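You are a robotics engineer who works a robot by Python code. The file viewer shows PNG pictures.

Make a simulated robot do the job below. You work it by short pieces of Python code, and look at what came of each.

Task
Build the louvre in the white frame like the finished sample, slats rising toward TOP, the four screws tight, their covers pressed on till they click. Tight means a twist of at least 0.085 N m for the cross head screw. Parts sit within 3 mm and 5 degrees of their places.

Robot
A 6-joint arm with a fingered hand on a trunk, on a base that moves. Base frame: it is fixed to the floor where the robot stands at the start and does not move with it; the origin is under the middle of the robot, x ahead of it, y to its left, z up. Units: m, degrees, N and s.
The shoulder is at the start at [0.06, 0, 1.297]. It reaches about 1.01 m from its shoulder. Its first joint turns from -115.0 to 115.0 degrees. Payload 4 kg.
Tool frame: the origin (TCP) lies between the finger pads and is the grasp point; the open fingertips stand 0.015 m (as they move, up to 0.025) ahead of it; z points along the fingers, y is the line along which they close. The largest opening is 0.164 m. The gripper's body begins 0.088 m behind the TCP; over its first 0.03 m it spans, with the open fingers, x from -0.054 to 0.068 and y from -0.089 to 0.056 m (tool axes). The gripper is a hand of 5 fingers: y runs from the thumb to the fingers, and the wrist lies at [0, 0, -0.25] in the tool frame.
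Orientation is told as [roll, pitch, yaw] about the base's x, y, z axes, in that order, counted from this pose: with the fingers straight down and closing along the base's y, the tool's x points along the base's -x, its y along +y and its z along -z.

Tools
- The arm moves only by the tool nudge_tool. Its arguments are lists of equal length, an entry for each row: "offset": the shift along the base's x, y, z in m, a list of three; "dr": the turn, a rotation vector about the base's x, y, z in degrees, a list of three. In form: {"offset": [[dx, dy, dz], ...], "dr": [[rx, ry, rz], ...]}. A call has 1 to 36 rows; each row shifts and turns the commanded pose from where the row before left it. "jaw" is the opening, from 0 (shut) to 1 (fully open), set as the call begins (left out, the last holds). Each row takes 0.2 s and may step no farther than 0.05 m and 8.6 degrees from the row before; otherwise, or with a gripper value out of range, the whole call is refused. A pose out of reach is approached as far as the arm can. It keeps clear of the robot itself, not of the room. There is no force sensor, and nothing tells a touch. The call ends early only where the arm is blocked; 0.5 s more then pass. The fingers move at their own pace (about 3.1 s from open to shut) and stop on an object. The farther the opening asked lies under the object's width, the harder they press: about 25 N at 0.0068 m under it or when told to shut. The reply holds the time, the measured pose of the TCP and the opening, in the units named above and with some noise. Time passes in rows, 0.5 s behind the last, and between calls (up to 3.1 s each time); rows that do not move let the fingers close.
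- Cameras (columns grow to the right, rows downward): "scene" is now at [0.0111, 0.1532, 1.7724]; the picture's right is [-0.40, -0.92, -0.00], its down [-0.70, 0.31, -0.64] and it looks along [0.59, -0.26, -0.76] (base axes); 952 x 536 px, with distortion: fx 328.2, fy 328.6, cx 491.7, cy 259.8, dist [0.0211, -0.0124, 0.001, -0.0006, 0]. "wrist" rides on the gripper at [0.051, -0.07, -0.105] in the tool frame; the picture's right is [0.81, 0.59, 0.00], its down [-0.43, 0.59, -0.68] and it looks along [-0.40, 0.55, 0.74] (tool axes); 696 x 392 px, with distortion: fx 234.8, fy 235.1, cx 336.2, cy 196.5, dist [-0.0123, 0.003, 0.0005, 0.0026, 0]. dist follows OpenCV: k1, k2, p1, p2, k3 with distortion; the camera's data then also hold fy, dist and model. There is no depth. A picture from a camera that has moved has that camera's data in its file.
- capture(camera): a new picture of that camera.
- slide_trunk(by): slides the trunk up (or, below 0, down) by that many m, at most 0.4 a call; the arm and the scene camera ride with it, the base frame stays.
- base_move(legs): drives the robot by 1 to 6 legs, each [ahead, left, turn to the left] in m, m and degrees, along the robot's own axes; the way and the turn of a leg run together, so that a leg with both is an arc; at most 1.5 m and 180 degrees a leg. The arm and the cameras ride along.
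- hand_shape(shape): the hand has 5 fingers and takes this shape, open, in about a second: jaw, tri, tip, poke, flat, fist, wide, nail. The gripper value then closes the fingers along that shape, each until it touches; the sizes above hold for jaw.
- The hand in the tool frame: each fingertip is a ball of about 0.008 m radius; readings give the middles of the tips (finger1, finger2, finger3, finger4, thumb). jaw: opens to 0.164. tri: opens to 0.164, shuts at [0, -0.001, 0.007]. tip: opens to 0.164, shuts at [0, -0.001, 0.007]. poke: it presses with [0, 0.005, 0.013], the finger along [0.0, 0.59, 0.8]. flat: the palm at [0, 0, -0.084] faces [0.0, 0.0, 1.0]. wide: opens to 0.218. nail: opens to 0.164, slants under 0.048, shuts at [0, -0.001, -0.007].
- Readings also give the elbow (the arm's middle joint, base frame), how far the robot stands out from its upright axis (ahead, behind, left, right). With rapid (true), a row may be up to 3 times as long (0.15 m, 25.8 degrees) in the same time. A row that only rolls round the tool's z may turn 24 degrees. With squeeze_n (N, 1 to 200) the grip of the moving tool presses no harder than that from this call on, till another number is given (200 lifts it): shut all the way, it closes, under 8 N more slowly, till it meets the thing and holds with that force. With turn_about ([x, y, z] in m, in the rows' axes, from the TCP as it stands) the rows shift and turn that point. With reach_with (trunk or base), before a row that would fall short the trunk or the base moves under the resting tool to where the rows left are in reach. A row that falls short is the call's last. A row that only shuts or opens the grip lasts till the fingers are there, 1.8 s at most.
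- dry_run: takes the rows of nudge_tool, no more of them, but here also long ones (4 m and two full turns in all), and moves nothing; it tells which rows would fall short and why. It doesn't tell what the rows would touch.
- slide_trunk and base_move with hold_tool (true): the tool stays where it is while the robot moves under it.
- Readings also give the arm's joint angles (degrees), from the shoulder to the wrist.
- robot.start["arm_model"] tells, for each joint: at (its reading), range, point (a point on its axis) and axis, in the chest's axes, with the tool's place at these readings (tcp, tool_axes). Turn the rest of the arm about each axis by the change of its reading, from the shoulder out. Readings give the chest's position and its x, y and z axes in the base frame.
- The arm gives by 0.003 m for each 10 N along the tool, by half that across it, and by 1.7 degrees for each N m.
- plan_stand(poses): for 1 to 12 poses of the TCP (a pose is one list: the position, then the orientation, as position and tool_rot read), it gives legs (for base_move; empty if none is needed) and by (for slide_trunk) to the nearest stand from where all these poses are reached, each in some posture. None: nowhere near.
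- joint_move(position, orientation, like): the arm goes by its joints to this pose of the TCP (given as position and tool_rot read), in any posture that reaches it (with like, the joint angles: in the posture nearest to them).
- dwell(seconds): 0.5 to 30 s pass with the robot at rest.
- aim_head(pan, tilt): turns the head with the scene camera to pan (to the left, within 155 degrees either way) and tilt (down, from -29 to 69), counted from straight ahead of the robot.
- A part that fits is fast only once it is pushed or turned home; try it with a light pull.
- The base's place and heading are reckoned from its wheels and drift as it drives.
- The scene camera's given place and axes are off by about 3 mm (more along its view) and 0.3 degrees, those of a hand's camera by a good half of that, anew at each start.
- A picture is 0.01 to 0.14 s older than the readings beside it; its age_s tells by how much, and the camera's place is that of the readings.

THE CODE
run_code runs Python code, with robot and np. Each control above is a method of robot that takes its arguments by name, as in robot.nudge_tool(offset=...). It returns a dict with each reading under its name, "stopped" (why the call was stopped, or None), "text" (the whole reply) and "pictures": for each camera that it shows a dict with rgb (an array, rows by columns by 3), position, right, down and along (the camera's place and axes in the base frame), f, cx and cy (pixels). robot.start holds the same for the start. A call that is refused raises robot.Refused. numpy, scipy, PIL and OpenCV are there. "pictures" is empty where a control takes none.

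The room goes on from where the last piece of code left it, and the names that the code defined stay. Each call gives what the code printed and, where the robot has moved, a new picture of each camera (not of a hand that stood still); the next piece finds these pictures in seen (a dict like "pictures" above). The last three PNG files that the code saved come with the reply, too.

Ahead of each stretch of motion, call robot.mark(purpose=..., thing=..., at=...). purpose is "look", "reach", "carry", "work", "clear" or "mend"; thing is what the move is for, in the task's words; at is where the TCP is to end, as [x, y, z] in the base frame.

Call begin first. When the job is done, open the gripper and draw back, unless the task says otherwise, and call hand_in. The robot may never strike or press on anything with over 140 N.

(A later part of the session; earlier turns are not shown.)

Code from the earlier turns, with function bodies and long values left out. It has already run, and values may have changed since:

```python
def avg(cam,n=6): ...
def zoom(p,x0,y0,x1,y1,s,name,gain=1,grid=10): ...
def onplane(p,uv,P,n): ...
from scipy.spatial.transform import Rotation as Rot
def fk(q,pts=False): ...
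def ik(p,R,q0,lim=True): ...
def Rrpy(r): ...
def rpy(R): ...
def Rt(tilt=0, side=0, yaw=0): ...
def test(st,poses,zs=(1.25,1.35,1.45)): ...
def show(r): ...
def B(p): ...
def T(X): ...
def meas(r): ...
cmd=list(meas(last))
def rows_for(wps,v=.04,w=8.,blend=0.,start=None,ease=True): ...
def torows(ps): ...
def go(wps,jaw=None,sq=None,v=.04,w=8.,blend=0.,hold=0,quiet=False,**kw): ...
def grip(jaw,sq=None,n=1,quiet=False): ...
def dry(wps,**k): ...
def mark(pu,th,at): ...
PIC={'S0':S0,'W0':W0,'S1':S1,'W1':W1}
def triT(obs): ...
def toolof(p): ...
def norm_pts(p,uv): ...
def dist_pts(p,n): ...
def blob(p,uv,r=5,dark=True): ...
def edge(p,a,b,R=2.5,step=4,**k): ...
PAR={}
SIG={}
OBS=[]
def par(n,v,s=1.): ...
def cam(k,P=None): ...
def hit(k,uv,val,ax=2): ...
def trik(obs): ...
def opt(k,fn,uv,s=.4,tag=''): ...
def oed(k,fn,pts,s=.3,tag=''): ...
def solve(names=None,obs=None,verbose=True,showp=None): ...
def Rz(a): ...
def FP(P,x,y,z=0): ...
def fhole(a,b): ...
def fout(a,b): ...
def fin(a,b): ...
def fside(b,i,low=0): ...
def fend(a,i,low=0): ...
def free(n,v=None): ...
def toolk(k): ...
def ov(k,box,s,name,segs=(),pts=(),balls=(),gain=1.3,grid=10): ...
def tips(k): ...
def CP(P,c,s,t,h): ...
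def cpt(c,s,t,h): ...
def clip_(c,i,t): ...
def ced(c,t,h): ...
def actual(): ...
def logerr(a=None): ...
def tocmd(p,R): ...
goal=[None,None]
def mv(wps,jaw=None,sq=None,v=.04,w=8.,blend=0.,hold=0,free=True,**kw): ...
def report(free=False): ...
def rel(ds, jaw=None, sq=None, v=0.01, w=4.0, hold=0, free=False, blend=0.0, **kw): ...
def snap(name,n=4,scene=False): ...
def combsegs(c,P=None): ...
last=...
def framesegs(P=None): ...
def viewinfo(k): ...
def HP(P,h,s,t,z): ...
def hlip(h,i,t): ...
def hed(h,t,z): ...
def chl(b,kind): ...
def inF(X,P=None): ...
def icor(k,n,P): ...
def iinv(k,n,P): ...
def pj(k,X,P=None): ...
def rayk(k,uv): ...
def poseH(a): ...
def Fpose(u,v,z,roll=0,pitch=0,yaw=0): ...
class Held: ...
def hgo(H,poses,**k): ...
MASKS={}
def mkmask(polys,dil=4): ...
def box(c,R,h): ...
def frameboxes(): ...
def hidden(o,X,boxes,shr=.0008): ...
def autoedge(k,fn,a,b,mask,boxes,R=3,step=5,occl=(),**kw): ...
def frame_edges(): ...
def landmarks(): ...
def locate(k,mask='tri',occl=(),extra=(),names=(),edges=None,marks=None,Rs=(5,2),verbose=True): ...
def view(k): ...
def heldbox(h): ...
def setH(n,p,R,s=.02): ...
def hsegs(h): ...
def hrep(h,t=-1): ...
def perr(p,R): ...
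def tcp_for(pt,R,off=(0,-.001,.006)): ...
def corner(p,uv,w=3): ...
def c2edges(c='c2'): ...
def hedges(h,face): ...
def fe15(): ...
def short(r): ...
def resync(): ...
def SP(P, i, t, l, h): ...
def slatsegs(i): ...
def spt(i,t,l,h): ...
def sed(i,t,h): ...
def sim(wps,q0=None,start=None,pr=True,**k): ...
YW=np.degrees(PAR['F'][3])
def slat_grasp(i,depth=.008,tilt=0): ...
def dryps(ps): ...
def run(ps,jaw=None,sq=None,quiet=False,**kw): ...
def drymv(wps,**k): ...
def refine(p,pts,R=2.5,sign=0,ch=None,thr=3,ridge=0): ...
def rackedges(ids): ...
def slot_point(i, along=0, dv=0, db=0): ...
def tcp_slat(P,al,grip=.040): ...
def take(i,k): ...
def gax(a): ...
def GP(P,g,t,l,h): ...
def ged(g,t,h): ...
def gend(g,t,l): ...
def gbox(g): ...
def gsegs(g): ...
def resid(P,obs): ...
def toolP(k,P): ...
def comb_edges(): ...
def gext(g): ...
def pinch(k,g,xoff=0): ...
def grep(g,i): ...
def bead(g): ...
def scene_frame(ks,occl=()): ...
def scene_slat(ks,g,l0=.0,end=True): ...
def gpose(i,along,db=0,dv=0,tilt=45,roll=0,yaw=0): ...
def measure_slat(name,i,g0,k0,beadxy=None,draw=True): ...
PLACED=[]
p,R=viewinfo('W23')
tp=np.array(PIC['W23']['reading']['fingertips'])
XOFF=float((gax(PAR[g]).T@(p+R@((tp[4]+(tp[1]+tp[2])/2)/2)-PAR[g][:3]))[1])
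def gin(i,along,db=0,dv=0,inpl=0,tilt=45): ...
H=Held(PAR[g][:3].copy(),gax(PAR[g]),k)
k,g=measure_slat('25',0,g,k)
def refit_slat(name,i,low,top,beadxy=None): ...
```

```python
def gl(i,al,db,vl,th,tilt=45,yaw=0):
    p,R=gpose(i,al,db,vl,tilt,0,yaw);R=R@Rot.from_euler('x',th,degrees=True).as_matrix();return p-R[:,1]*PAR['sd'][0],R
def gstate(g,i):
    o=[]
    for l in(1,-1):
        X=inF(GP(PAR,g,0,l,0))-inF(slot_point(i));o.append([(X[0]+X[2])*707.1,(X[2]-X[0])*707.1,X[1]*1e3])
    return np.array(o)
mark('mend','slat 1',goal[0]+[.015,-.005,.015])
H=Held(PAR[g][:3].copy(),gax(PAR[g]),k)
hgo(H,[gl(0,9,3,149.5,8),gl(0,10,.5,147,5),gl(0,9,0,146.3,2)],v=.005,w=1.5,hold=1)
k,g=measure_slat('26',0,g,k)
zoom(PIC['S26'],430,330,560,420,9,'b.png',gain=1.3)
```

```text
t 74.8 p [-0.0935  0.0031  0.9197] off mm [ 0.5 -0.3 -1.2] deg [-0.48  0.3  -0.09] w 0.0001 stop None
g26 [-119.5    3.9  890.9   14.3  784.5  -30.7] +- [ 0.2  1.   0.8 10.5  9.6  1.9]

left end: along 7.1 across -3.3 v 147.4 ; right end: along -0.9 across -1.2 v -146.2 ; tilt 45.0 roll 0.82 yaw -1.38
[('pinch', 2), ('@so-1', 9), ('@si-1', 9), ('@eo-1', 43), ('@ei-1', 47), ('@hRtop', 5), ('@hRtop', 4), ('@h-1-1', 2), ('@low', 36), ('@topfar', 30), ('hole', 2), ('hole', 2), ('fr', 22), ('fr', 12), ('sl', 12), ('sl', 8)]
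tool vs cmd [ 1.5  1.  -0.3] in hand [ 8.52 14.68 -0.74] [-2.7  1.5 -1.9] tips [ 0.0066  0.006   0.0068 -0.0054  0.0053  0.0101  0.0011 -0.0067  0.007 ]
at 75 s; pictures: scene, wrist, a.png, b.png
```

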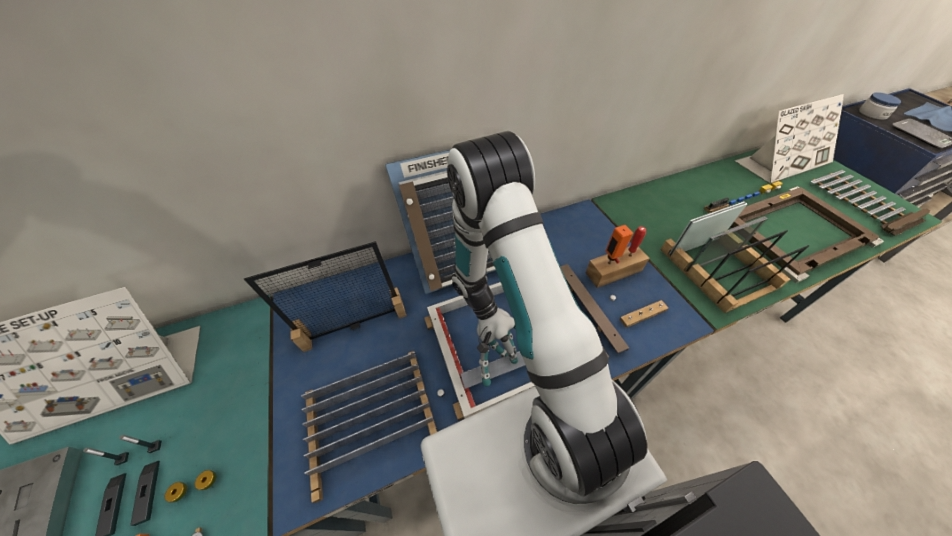

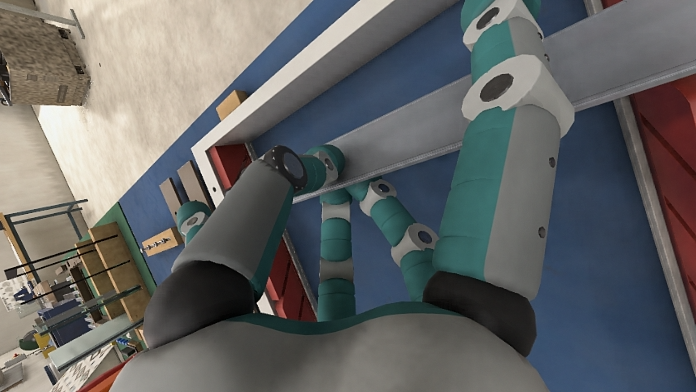

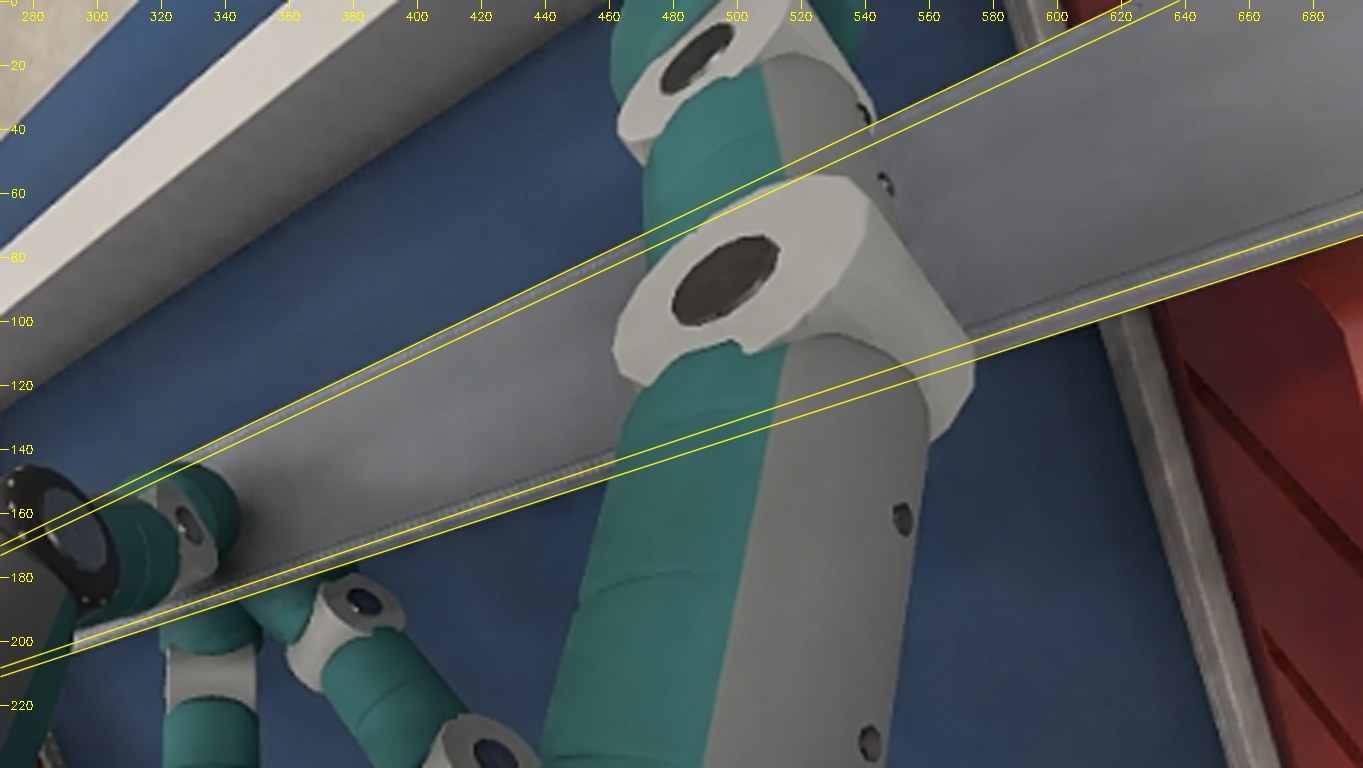

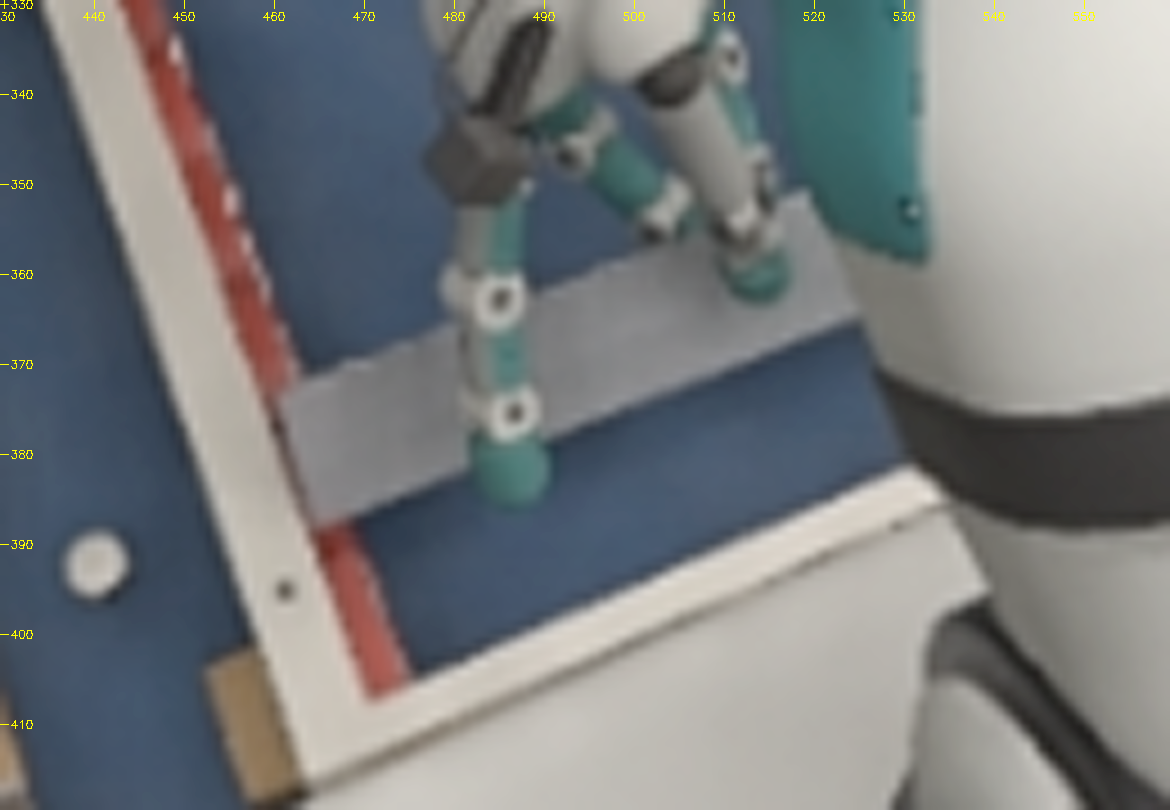

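```python
mark('carry','slat 1',goal[0]+[-.018,0,-.018])
H=Held(PAR[g][:3].copy(),gax(PAR[g]),k)
hgo(H,[gl(0,5.5,-1.8,146.3,1.2,yaw=-.1),gl(0,-2,-1,146.3,.3,yaw=-.1),gl(0,-10,-.5,146.8,0),gl(0,-20,-.3,146.8,0)],v=[.002,.004,.005,.006],w=1.,hold=1)
k,g=measure_slat('27',0,g,k)
zoom(PIC['S27'],430,330,560,420,9,'b.png',gain=1.3)
```

```text
t 76.9 p [-0.1103  0.0058  0.9064] off mm [0.  0.5 2.1] deg [ 0.02 -0.34 -0.08] w 0.0001 stop None
g27 [-134.8    3.2  877.4  -53.6  755.9   47.4] +- [ 0.2  1.   0.7 11.1  8.1  1.8]

left end: along -28.5 across -1.0 v 146.2 ; right end: along -6.2 across -1.0 v -146.6 ; tilt 43.3 roll -3.07 yaw 3.10
[('pinch', 2), ('@so-1', 6), ('@si-1', 6), ('@eo-1', 50), ('@ei-1', 55), ('@hRtop', 4), ('@s2n', 2), ('@low', 31), ('@topfar', 34), ('hole', 2), ('hole', 2), ('fr', 22), ('fr', 12), ('sl', 13), ('sl', 8)]
tool vs cmd [3.  3.2 1.2] in hand [ 7.03 10.28 -1.  ] [-2.   1.  -2.7] tips [ 0.0066  0.006   0.0068 -0.0054  0.0053  0.0101  0.0011 -0.0067  0.007 ]
at 77 s; pictures: scene, wrist, a.png, b.png
```

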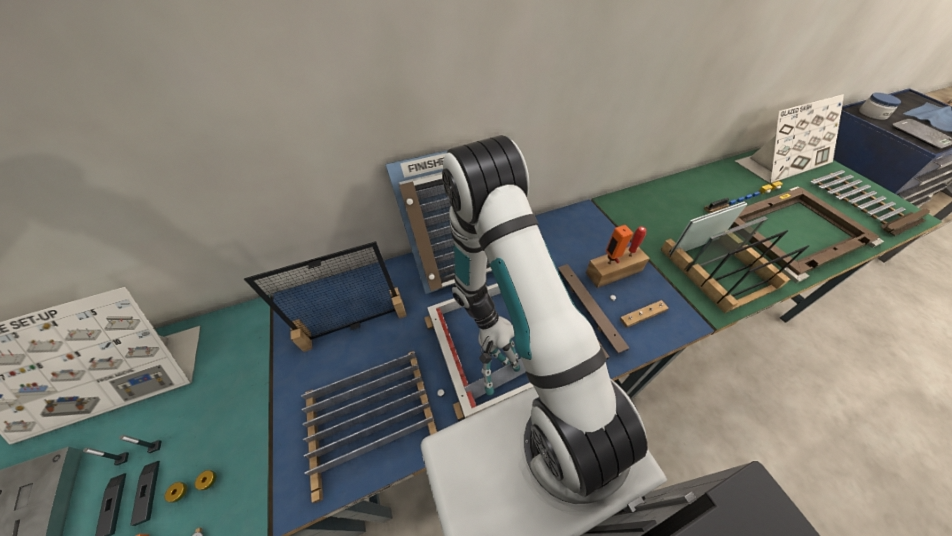

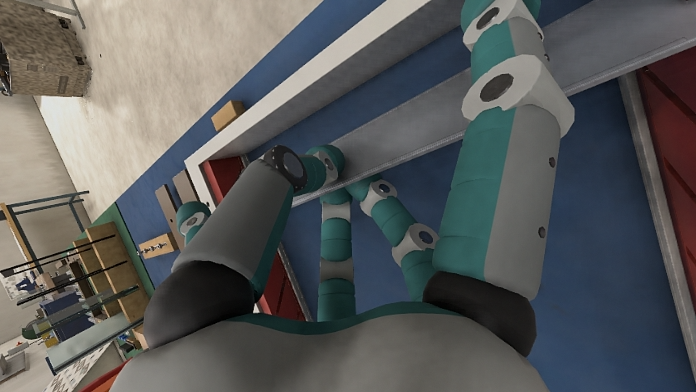

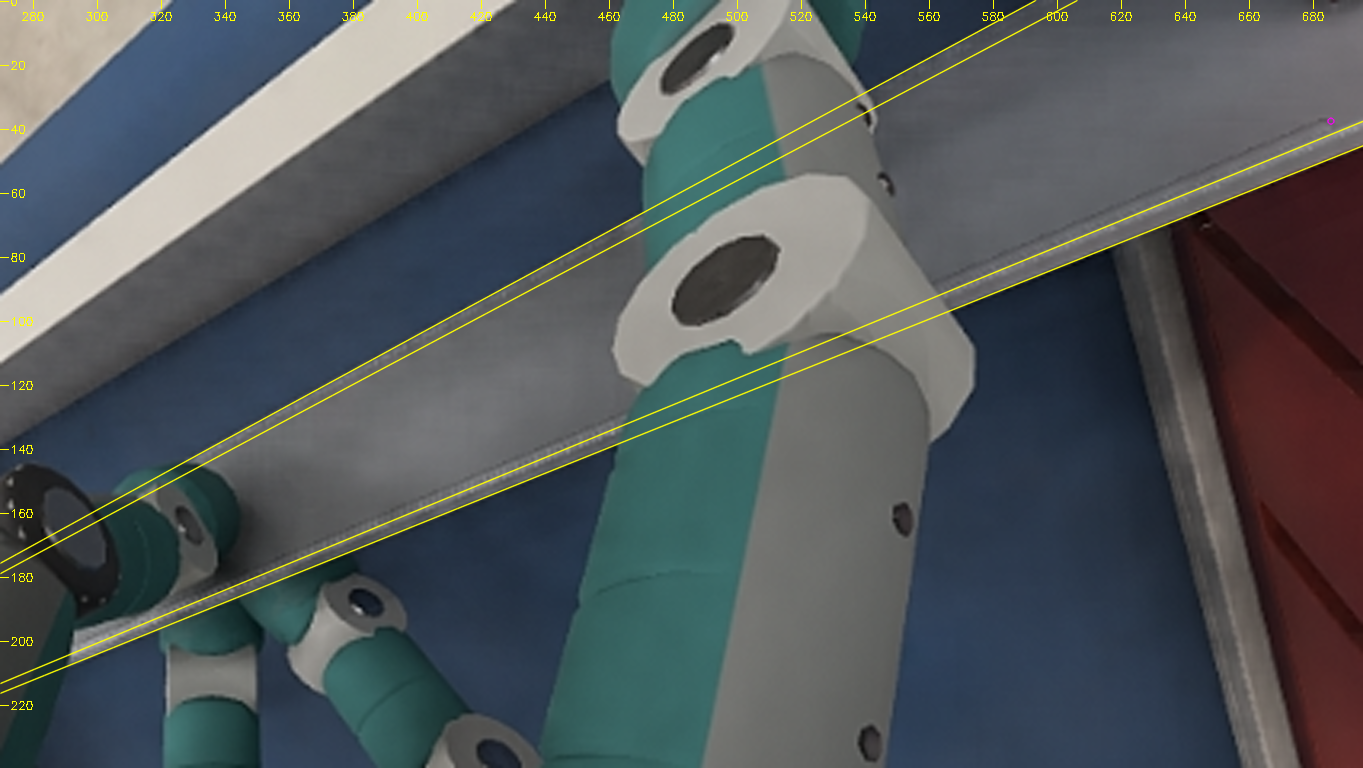

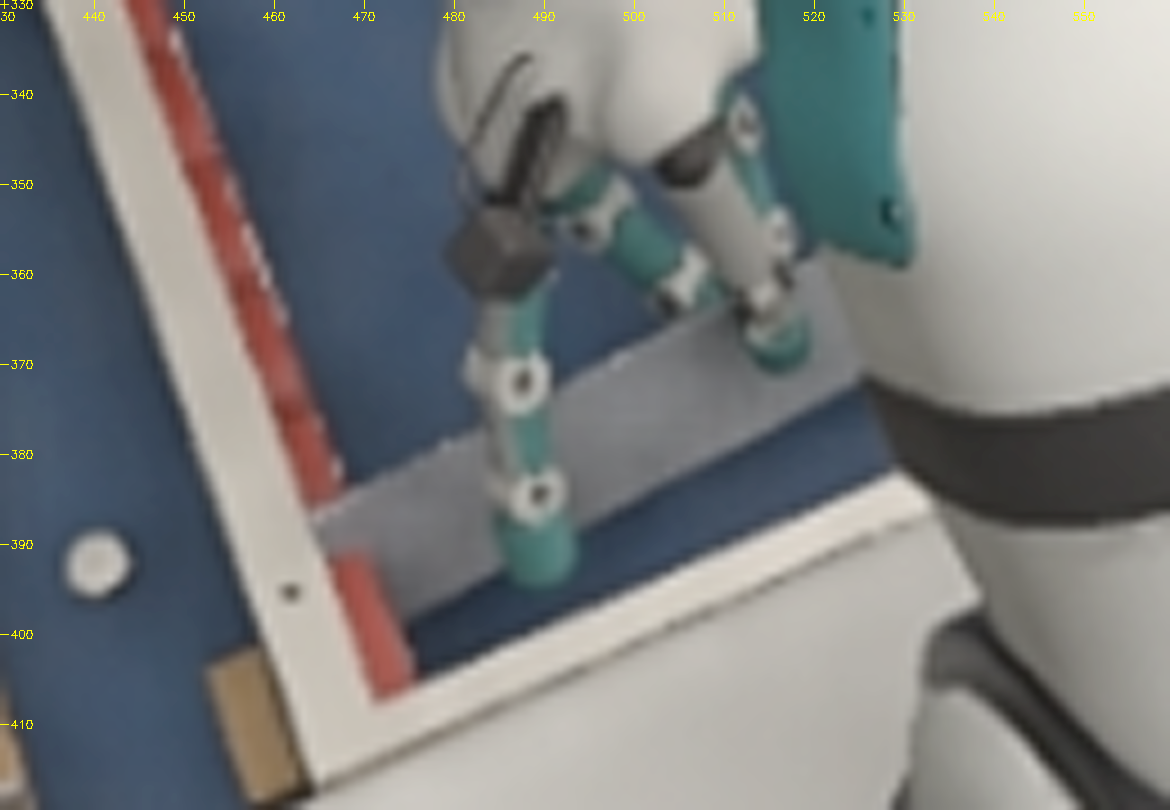

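```python
H=Held(PAR[g][:3].copy(),gax(PAR[g]),k)
# the frame was pushed: take back the sideways overlap while turning the slat level about its left end
p,R=gl(0,-28.5,-.6,147.3,-1,44)
hgo(H,[(p+[0,.0015,0],R)],v=.003,w=1.2,hold=1)
snap('28',scene=True)
mark('clear','slat 1',goal[0]+[.03,0,.04])
grip(.115)
snap('29',scene=True)
zoom(PIC['S28'],430,330,560,420,9,'a.png',gain=1.3)
zoom(PIC['S29'],430,330,560,420,9,'b.png',gain=1.3)
ov('W29',(0,0,696,392),2,'c.png',gain=1.4,grid=20)
```

```text
t 78.3 p [-0.1117  0.004   0.9045] off mm [ 3.  -3.5  4.6] deg [-0.12 -0.05  0.27] w 0.0001 stop None
t 79.9 p [-0.1195  0.0039  0.8986] err mm [-1.7 -0.4 -0.1] deg [-0.09  0.24  0.19] w 0.0195
at 80 s; pictures: scene, wrist, a.png, b.png, c.png
```

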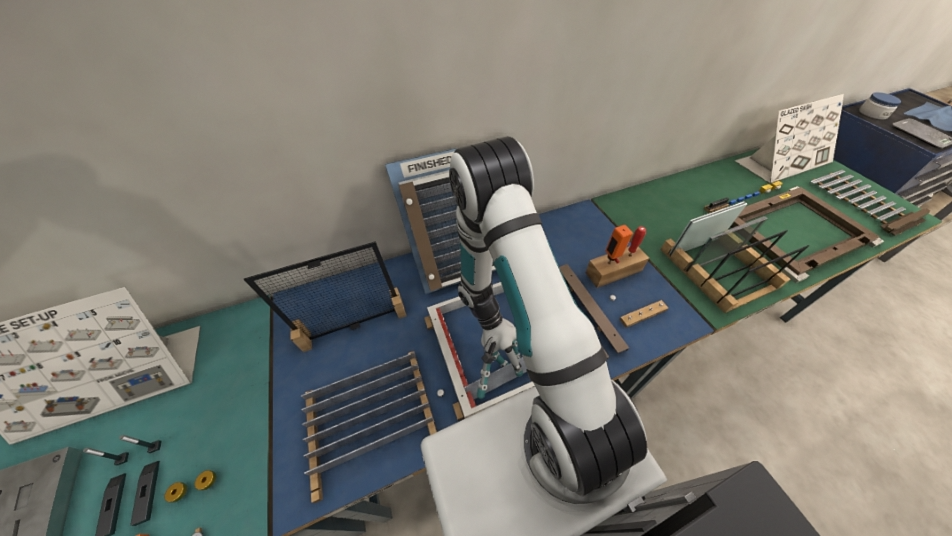

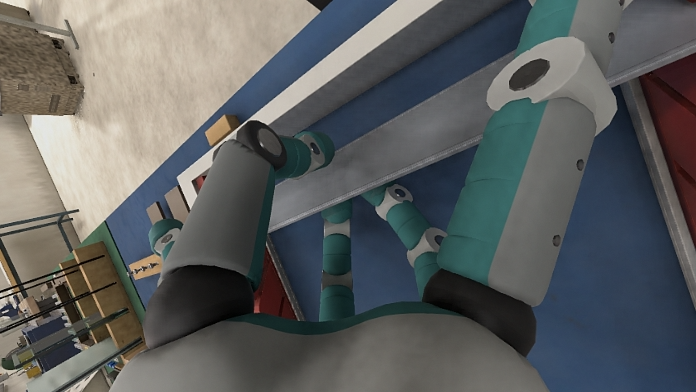

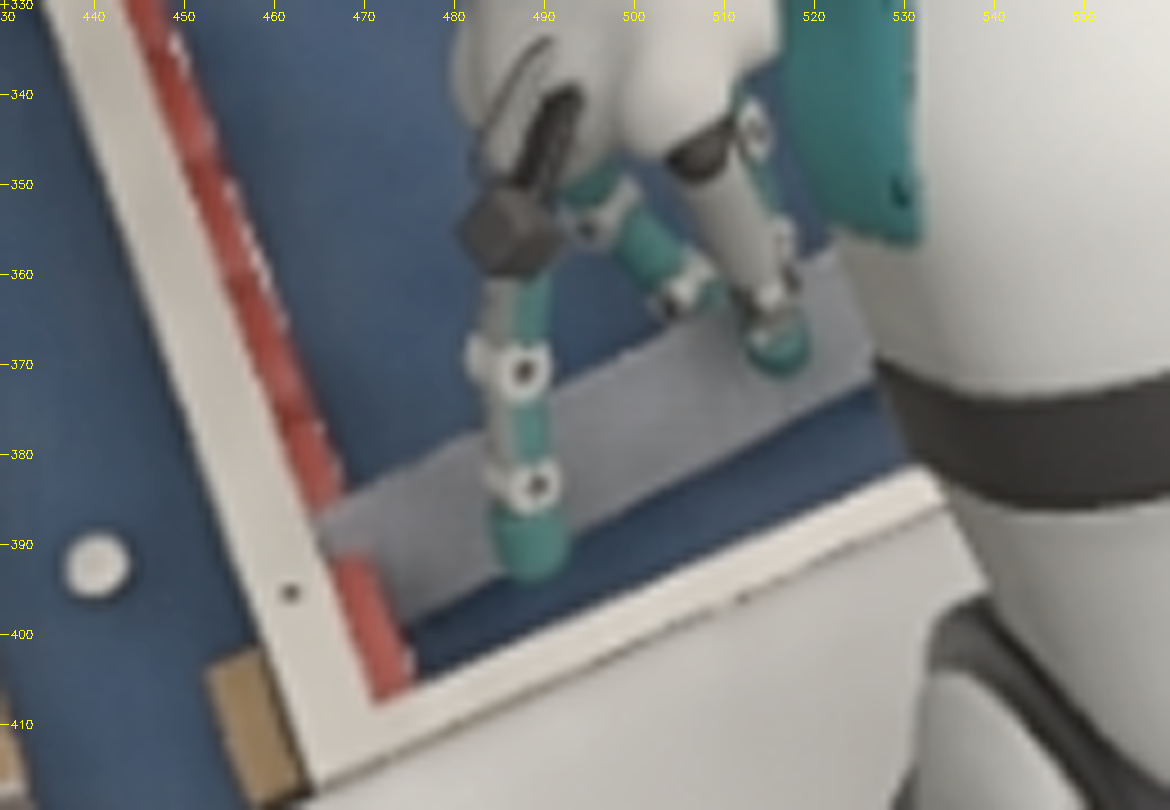

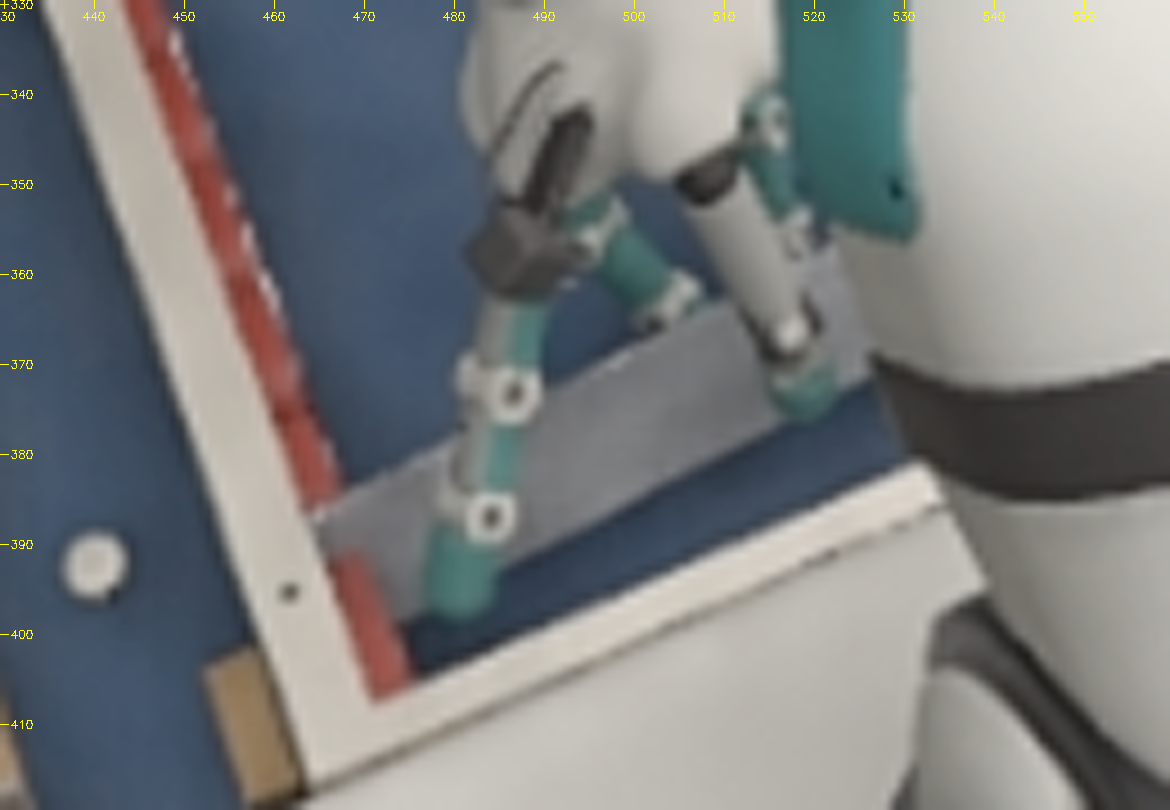

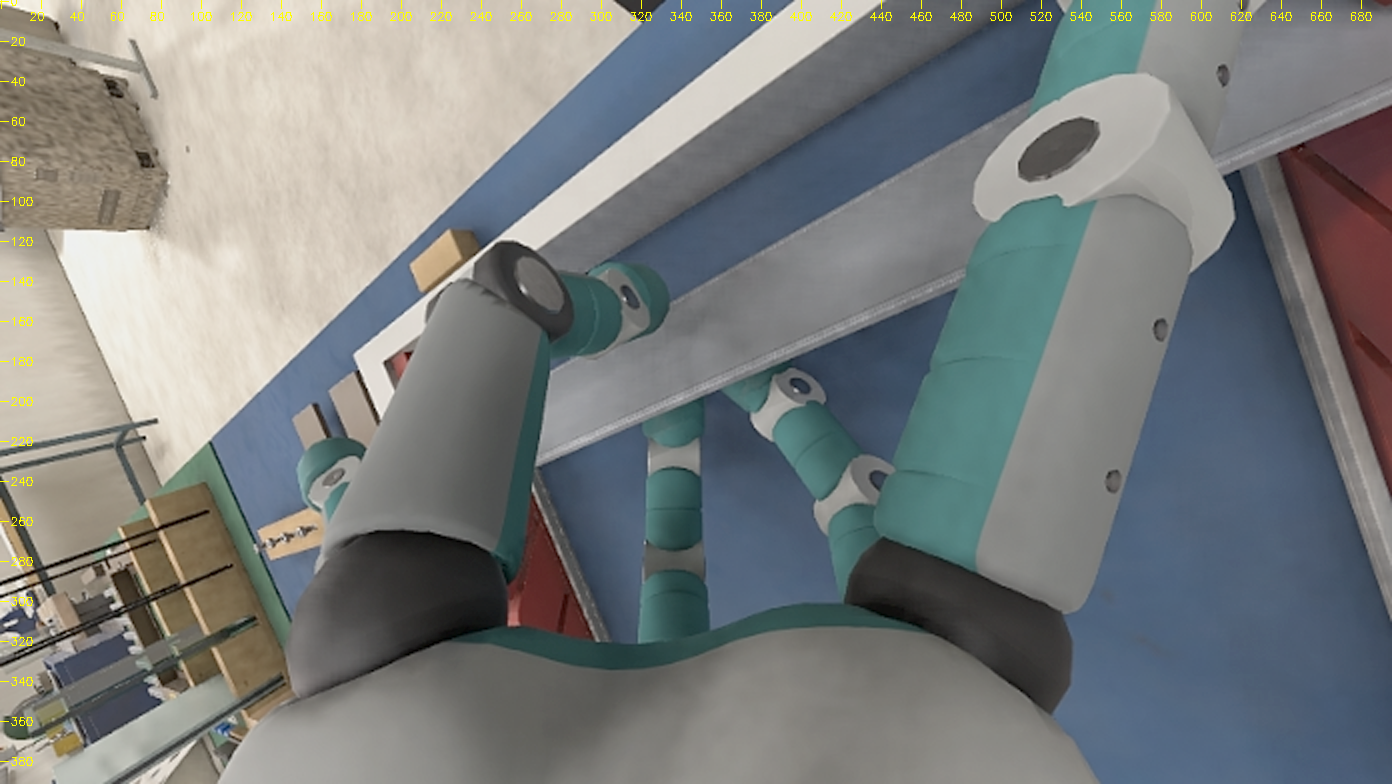

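```python
COMBF={'hL':[0,.1417,-.0436],'hR':[-.0006,-.1417,-.0438]}
_HP=HP
def HP(P,h,s,t,z):
    if h in COMBF: c=COMBF[h];return FP(P,c[0]+s,c[1]+t,c[2]+z)
    return _HP(P,h,s,t,z)
def syncF():
    global YW
    YW=np.degrees(PAR['F'][3])
    for h,c in COMBF.items(): PAR[h][:]=np.r_[FP(PAR,*c),0,0,PAR['F'][3]]
def scene_pts(ks):
    out=[]
    for uv,r,dark in [((434.5,318.5),3,True),((461.5,395.2),3,True),((440.3,392.2),5,False),((430.8,276.5),5,False),((552.8,281.2),3,True),((570.8,274.7),3,True)]:
        out.append(blob(PIC[ks],uv,r,dark))
    return np.round(out,2).ravel()
for ks in ['S1','S21' if 'S21' in PIC else 'S13','S23','S24','S25','S26','S27','S28','S29']: print(ks,scene_pts(ks))
k='W29';g='g29';view(k)
par(g,PAR['g27'].copy(),np.array([.02,.02,.02,.1,.3,.1]))
F0=PAR['F'].copy();SIG['F']=(F0.copy(),np.array([.003,.003,.0002,.01]))
MASKS['op']=MASKS['tri20']|mkmask([[(520,0),(630,0),(620,115),(598,150),(545,310),(500,110),(485,95)],[(146,250),(150,218),(185,212)]])
locate(k,'op',occl=lambda:[gbox(g)],edges=comb_edges,names=['F'],Rs=(6,3,2))
print((PAR['F']-F0)*1e3)
ov(k,(0,0,696,392),2,'a.png',segs=framesegs()+gsegs(g),gain=1.4,grid=20)
```

```text
S1 [433.75 318.8  460.53 395.46 439.45 392.23 430.29 276.46 552.49 281.51 570.51 275.23]
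S13 [433.13 321.75 461.61 395.44 440.46 392.07 424.26 273.62 553.53 281.56 571.44 275.31]
S23 [434.58 318.59 461.09 395.39 439.95 392.35 431.03 276.39 551.42 278.94 575.25 272.78]
S24 [434.56 318.59 461.08 395.38 439.99 392.32 431.04 276.39 549.29 283.   575.   274.  ]
S25 [434.57 318.6  461.08 395.36 439.99 392.33 431.04 276.38 554.13 282.88 574.69 272.65]
S26 [434.63 318.58 461.29 395.2  440.18 392.25 431.16 276.25 550.32 283.4  570.94 275.13]
S27 [435.25 318.83 461.76 395.41 440.31 392.2  431.32 276.26 549.14 283.96 571.24 275.21]
S28 [434.95 318.97 461.73 395.45 440.27 392.4  431.22 276.44 550.   282.   571.14 275.23]
S29 [434.73 318.76 461.6  395.46 440.04 392.3  431.07 276.31 549.52 282.6  570.79 275.16]
vW29 [-0.1  0.3 -0.3  0.  -0.1 -0. ] +- [1.2 1.2 1.1 2.1 2.1 2.1]
F [-12.1   2.6 895.   -5.5] +- [1.3 3.  0.2 2.8]

used [('@eo-1', 40), ('@ei-1', 40)]
tool [-0.117   0.0042  0.8996] vs cmd [ 0.7 -0.1  0.9] [-0.11  0.15  0.21] vs read [2.4 0.3 1. ]
[-1.1817  0.0064 -0.0098  1.1612]
at 80 s; pictures: a.png
```

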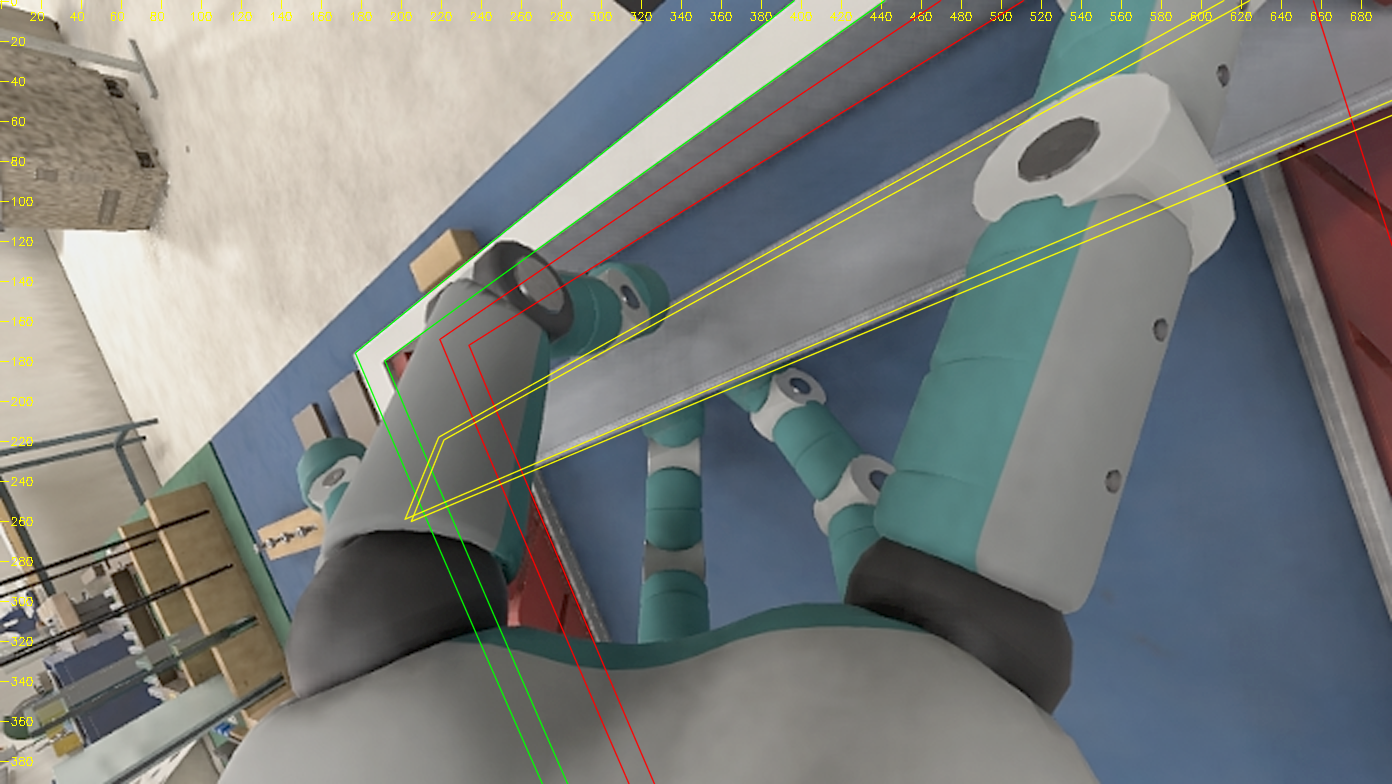

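```python
REFS='S23';FREF=F0.copy()
def marks4(ks):
    return np.array([blob(PIC[ks],uv,r,dark) for uv,r,dark in [((434.7,318.7),3,True),((461.4,395.3),3,True),((431,276.4),5,False),((440.1,392.3),5,False)]])
M0=marks4(REFS)
def update_frame(ks,pr=True):
    M=marks4(ks);d=M-M0;dc0=d[2]*.7+d[3]*.3;D=[]
    for j,(a,dc) in enumerate([(1,dc0),(-1,d[3])]):
        D.append(hit(REFS,M0[j]+d[j]-dc,FREF[2])-hit(REFS,M0[j],FREF[2]))
    D=np.array(D);yaw=(D[0,1]-D[1,1])/.24;du=D[:,0].mean()+yaw*.159;dv=D[:,1].mean()
    if pr: print('frame shift mm',np.round(D[:,:2]*1e3,1).ravel(),'->',np.round([du*1e3,dv*1e3,yaw*1e3],1))
    return FREF+[du,dv,0,yaw]
for ks in ['S24','S25','S26','S27','S28']: update_frame(ks)
PAR['F']=update_frame('S29');SIG['F']=(PAR['F'].copy(),np.array([.0005,.0004,.0001,.002]));syncF()
def inslot(k,g,i,s=.5):
    def f(P):
        o=[]
        for l in(1,-1):
            X=inF(GP(P,g,0,l,0),P);o.append(((X[2]+.0047)-(X[0]-(-.1123+.042*i)))*.7071/s)
        return o+[inF(GP(P,g,0,0,.5),P)[1]/1.,(P[g][4]-np.pi/4)*.03]
    OBS[:]=[o for o in OBS if not(o[1]==k and o[5]=='pinch')];OBS.append(('c',k,f,np.zeros(2),1.,'pinch'))
inslot(k,g,0,1.5)
locate(k,'op',occl=lambda:[gbox(g)],edges=comb_edges,extra=gext(g),names=[g,'F'],Rs=(5,3,2),verbose=False)
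scene_frame('S29');scene_slat('S29',g)
solve(['vW29','vS29',g],[o for o in OBS if o[1] in(k,'S29')]);grep(g,0);syncF()
ov(k,(150,0,696,300),2.5,'a.png',segs=framesegs()+gsegs(g),gain=1.4,grid=20)
print(viewinfo(k)[0],cmd[0],PAR['F'])
```

```text
frame shift mm [-0.   0.1 -0.   0.1] -> [-0.   0.1 -0.2]
frame shift mm [-0.1  0.1  0.1  0.1] -> [-0.   0.1 -0.1]
frame shift mm [-0.3  0.4  0.2 -0. ] -> [0.2 0.2 1.7]
frame shift mm [-1.7 -0.6 -0.7 -0.6] -> [-1.2 -0.6 -0.2]
frame shift mm [-1.3 -0.1 -0.4 -0.7] -> [-0.4 -0.4  2.7]
frame shift mm [-0.9 -0.  -0.7 -0.9] -> [-0.3 -0.5  3.6]
vW29 [ 0.   1.3 -0.8 -0.   0.8 -0.6] +- [1.1 0.7 0.9 2.  1.8 1.7]
vS29 [ 0.1  0.4  0.3 -0.5 -0.4 -0.8] +- [0.8 0.8 0.9 0.9 0.8 1.2]
g29 [-135.3    1.   876.3  -51.6  782.6   51.4] +- [ 0.2  1.   1.2 12.1 13.8  2. ]
W29 pinch -0.6/0.6
left end: along -29.2 across -1.4 v 144.9 ; right end: along -7.1 across -2.1 v -148.0 ; tilt 44.8 roll -2.96 yaw 3.16
[-0.116   0.0044  0.9001] [-0.1177  0.0043  0.8987] [-0.0113  0.0021  0.895  -0.0037]
at 80 s; pictures: a.png
```

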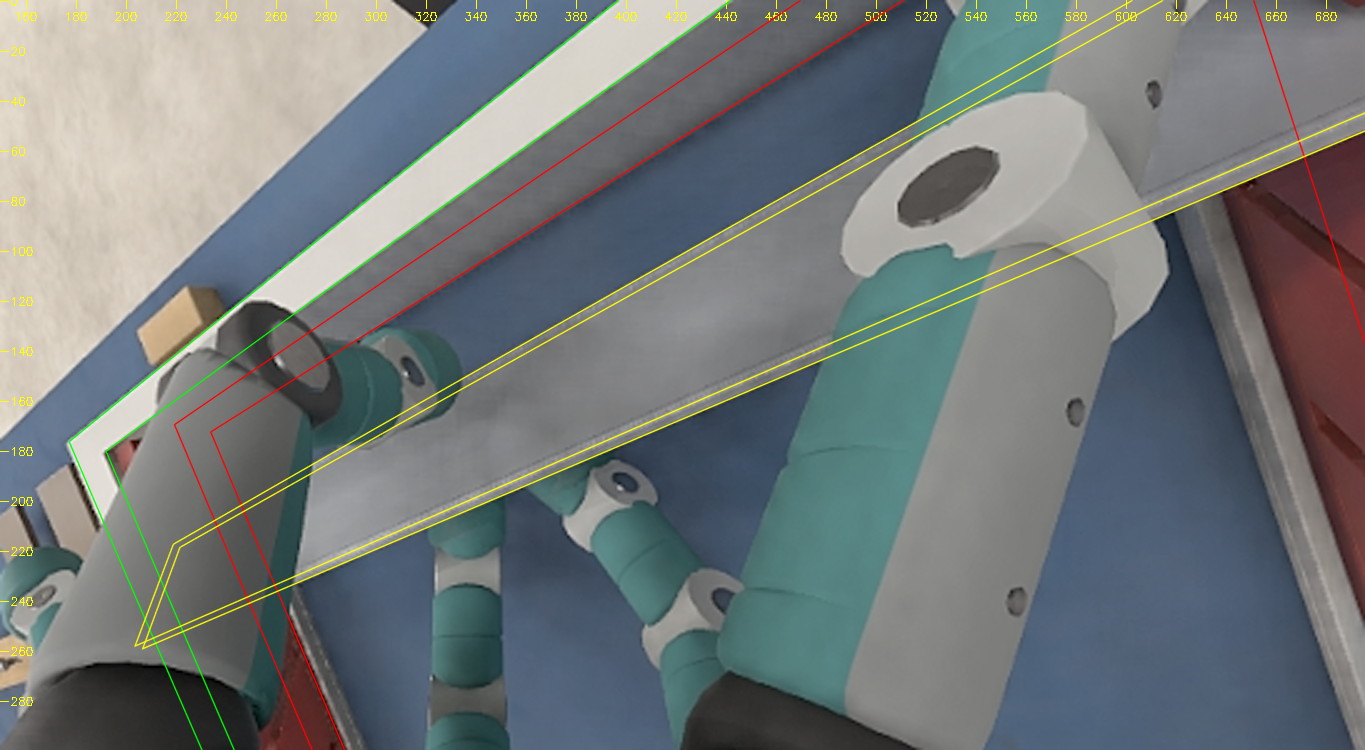

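```python
def push_pose(i,along,v,tilt=38,db=-1.2):
    R=Rt(tilt,0,YW);return slot_point(i,along,v,db)-R@np.array([0,-.0007,.0128]),R
A45=np.array([.7071,0,.7071])
mark('mend','slat 1',push_pose(0,11,-80)[0])
goal[0],goal[1]=viewinfo('W29')
mv([(goal[0]+A45*.024,goal[1]),push_pose(0,37,-80)],v=[.012,.03],blend=.5)
mv([push_pose(0,35,-80),push_pose(0,10,-80)],jaw=0,v=[.001,.005],hold=1)
snap('30',scene=True)
ov('W30',(0,0,696,392),2,'a.png',gain=1.4,grid=20)
zoom(PIC['S30'],430,330,560,420,9,'b.png',gain=1.3)
```

```text
t 81.9 p [-0.0887 -0.0787  0.9238] off mm [-0.3 -1.1 -1.6] deg [0.19 0.1  0.19] w 0.0189 stop None
t 84.8 p [-0.1075 -0.0766  0.906 ] off mm [ 0.1  0.9 -0.2] deg [ 0.21 -0.03  0.13] w 0.0 stop None
at 85 s; pictures: scene, wrist, a.png, b.png
```

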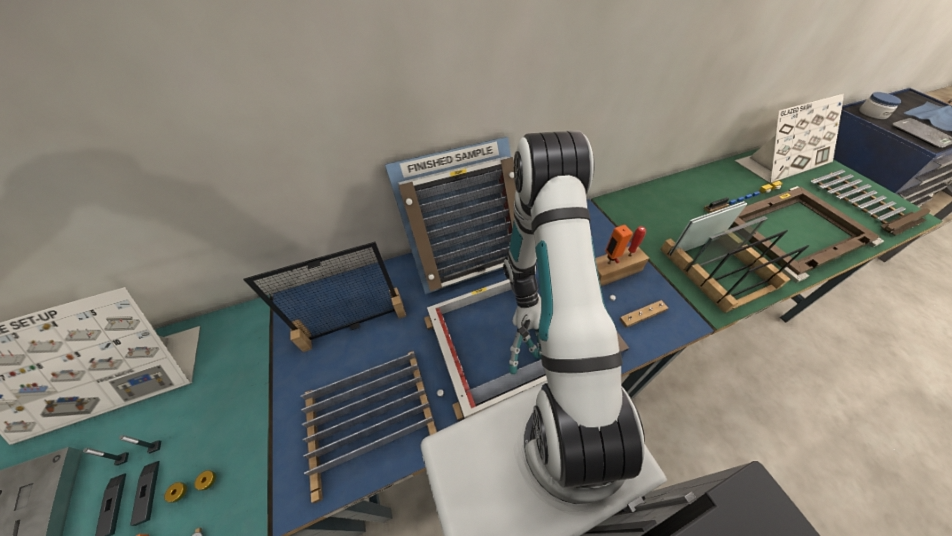

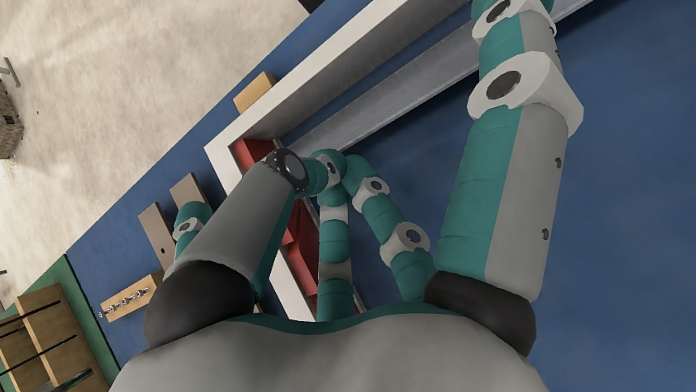

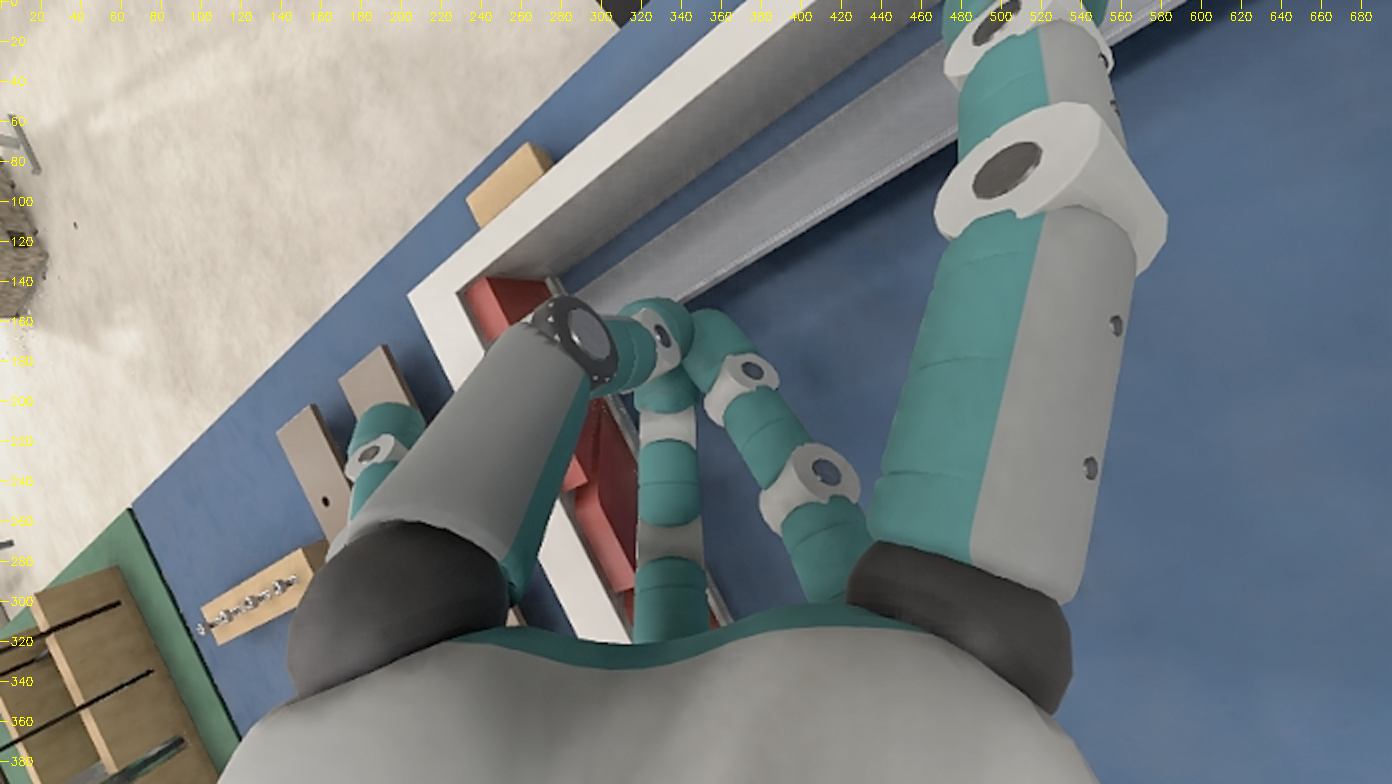

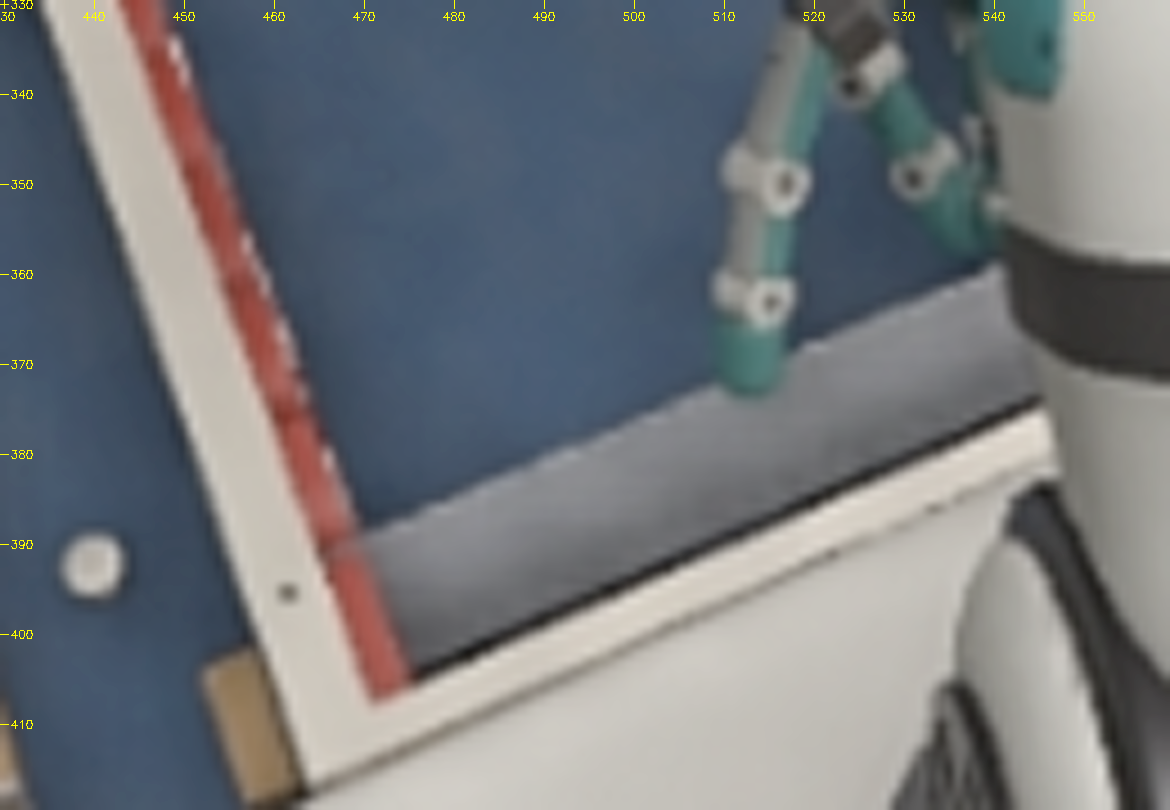

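```python
PAR['F']=update_frame('S30');SIG['F']=(PAR['F'].copy(),np.array([.0005,.0004,.0001,.002]));syncF()
k='W30';g='g30';view(k);par(g,np.r_[slot_point(0,-43.5,0,-1),0,np.pi/4,PAR['F'][3]],np.array([.02,.02,.02,.1,.3,.1]))
inslot(k,g,0,1.5)
locate(k,'sl22',occl=lambda:[gbox(g)],edges=comb_edges,extra=gext(g),names=[g],Rs=(5,3,2))
scene_frame('S30');scene_slat('S30',g)
solve(['vW30','vS30',g],[o for o in OBS if o[1] in(k,'S30')],showp=[g]);grep(g,0)
ov(k,(150,0,696,330),2.5,'a.png',segs=framesegs()+gsegs(g)+hsegs('hR'),gain=1.4,grid=20)
```

```text
frame shift mm [-1.   0.1 -0.7 -1.2] -> [-0.  -0.5  5.4]
vW30 [ 2.   1.9 -0.9 -1.8  1.2 -1.3] +- [0.4 0.5 0.8 1.9 1.8 1.7]
g30 [-152.4    2.4  861.4    6.   808.4   -7.5] +- [ 0.8  1.   2.2 14.2 12.5  6.2]

used [('pinch', 2), ('@so-1', 5), ('@si-1', 11), ('@eo-1', 35), ('@ei-1', 36), ('@hRtop', 7), ('@hRtop', 6), ('@low', 28), ('@topfar', 20)]
tool [-0.1046 -0.0755  0.9065] vs cmd [3.1 2.5 1.2] [ 0.12 -0.11  0.35] vs read [ 3.8  0.7 -0. ]
g30 [-152.9    2.4  860.2    2.5  813.6   -5.8] +- [ 0.4  1.   1.2 11.1  9.7  4.6]

left end: along -41.5 across -0.6 v 147.0 ; right end: along -43.0 across -0.2 v -146.8 ; tilt 46.6 roll 0.14 yaw -0.26
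at 85 s; pictures: a.png
```

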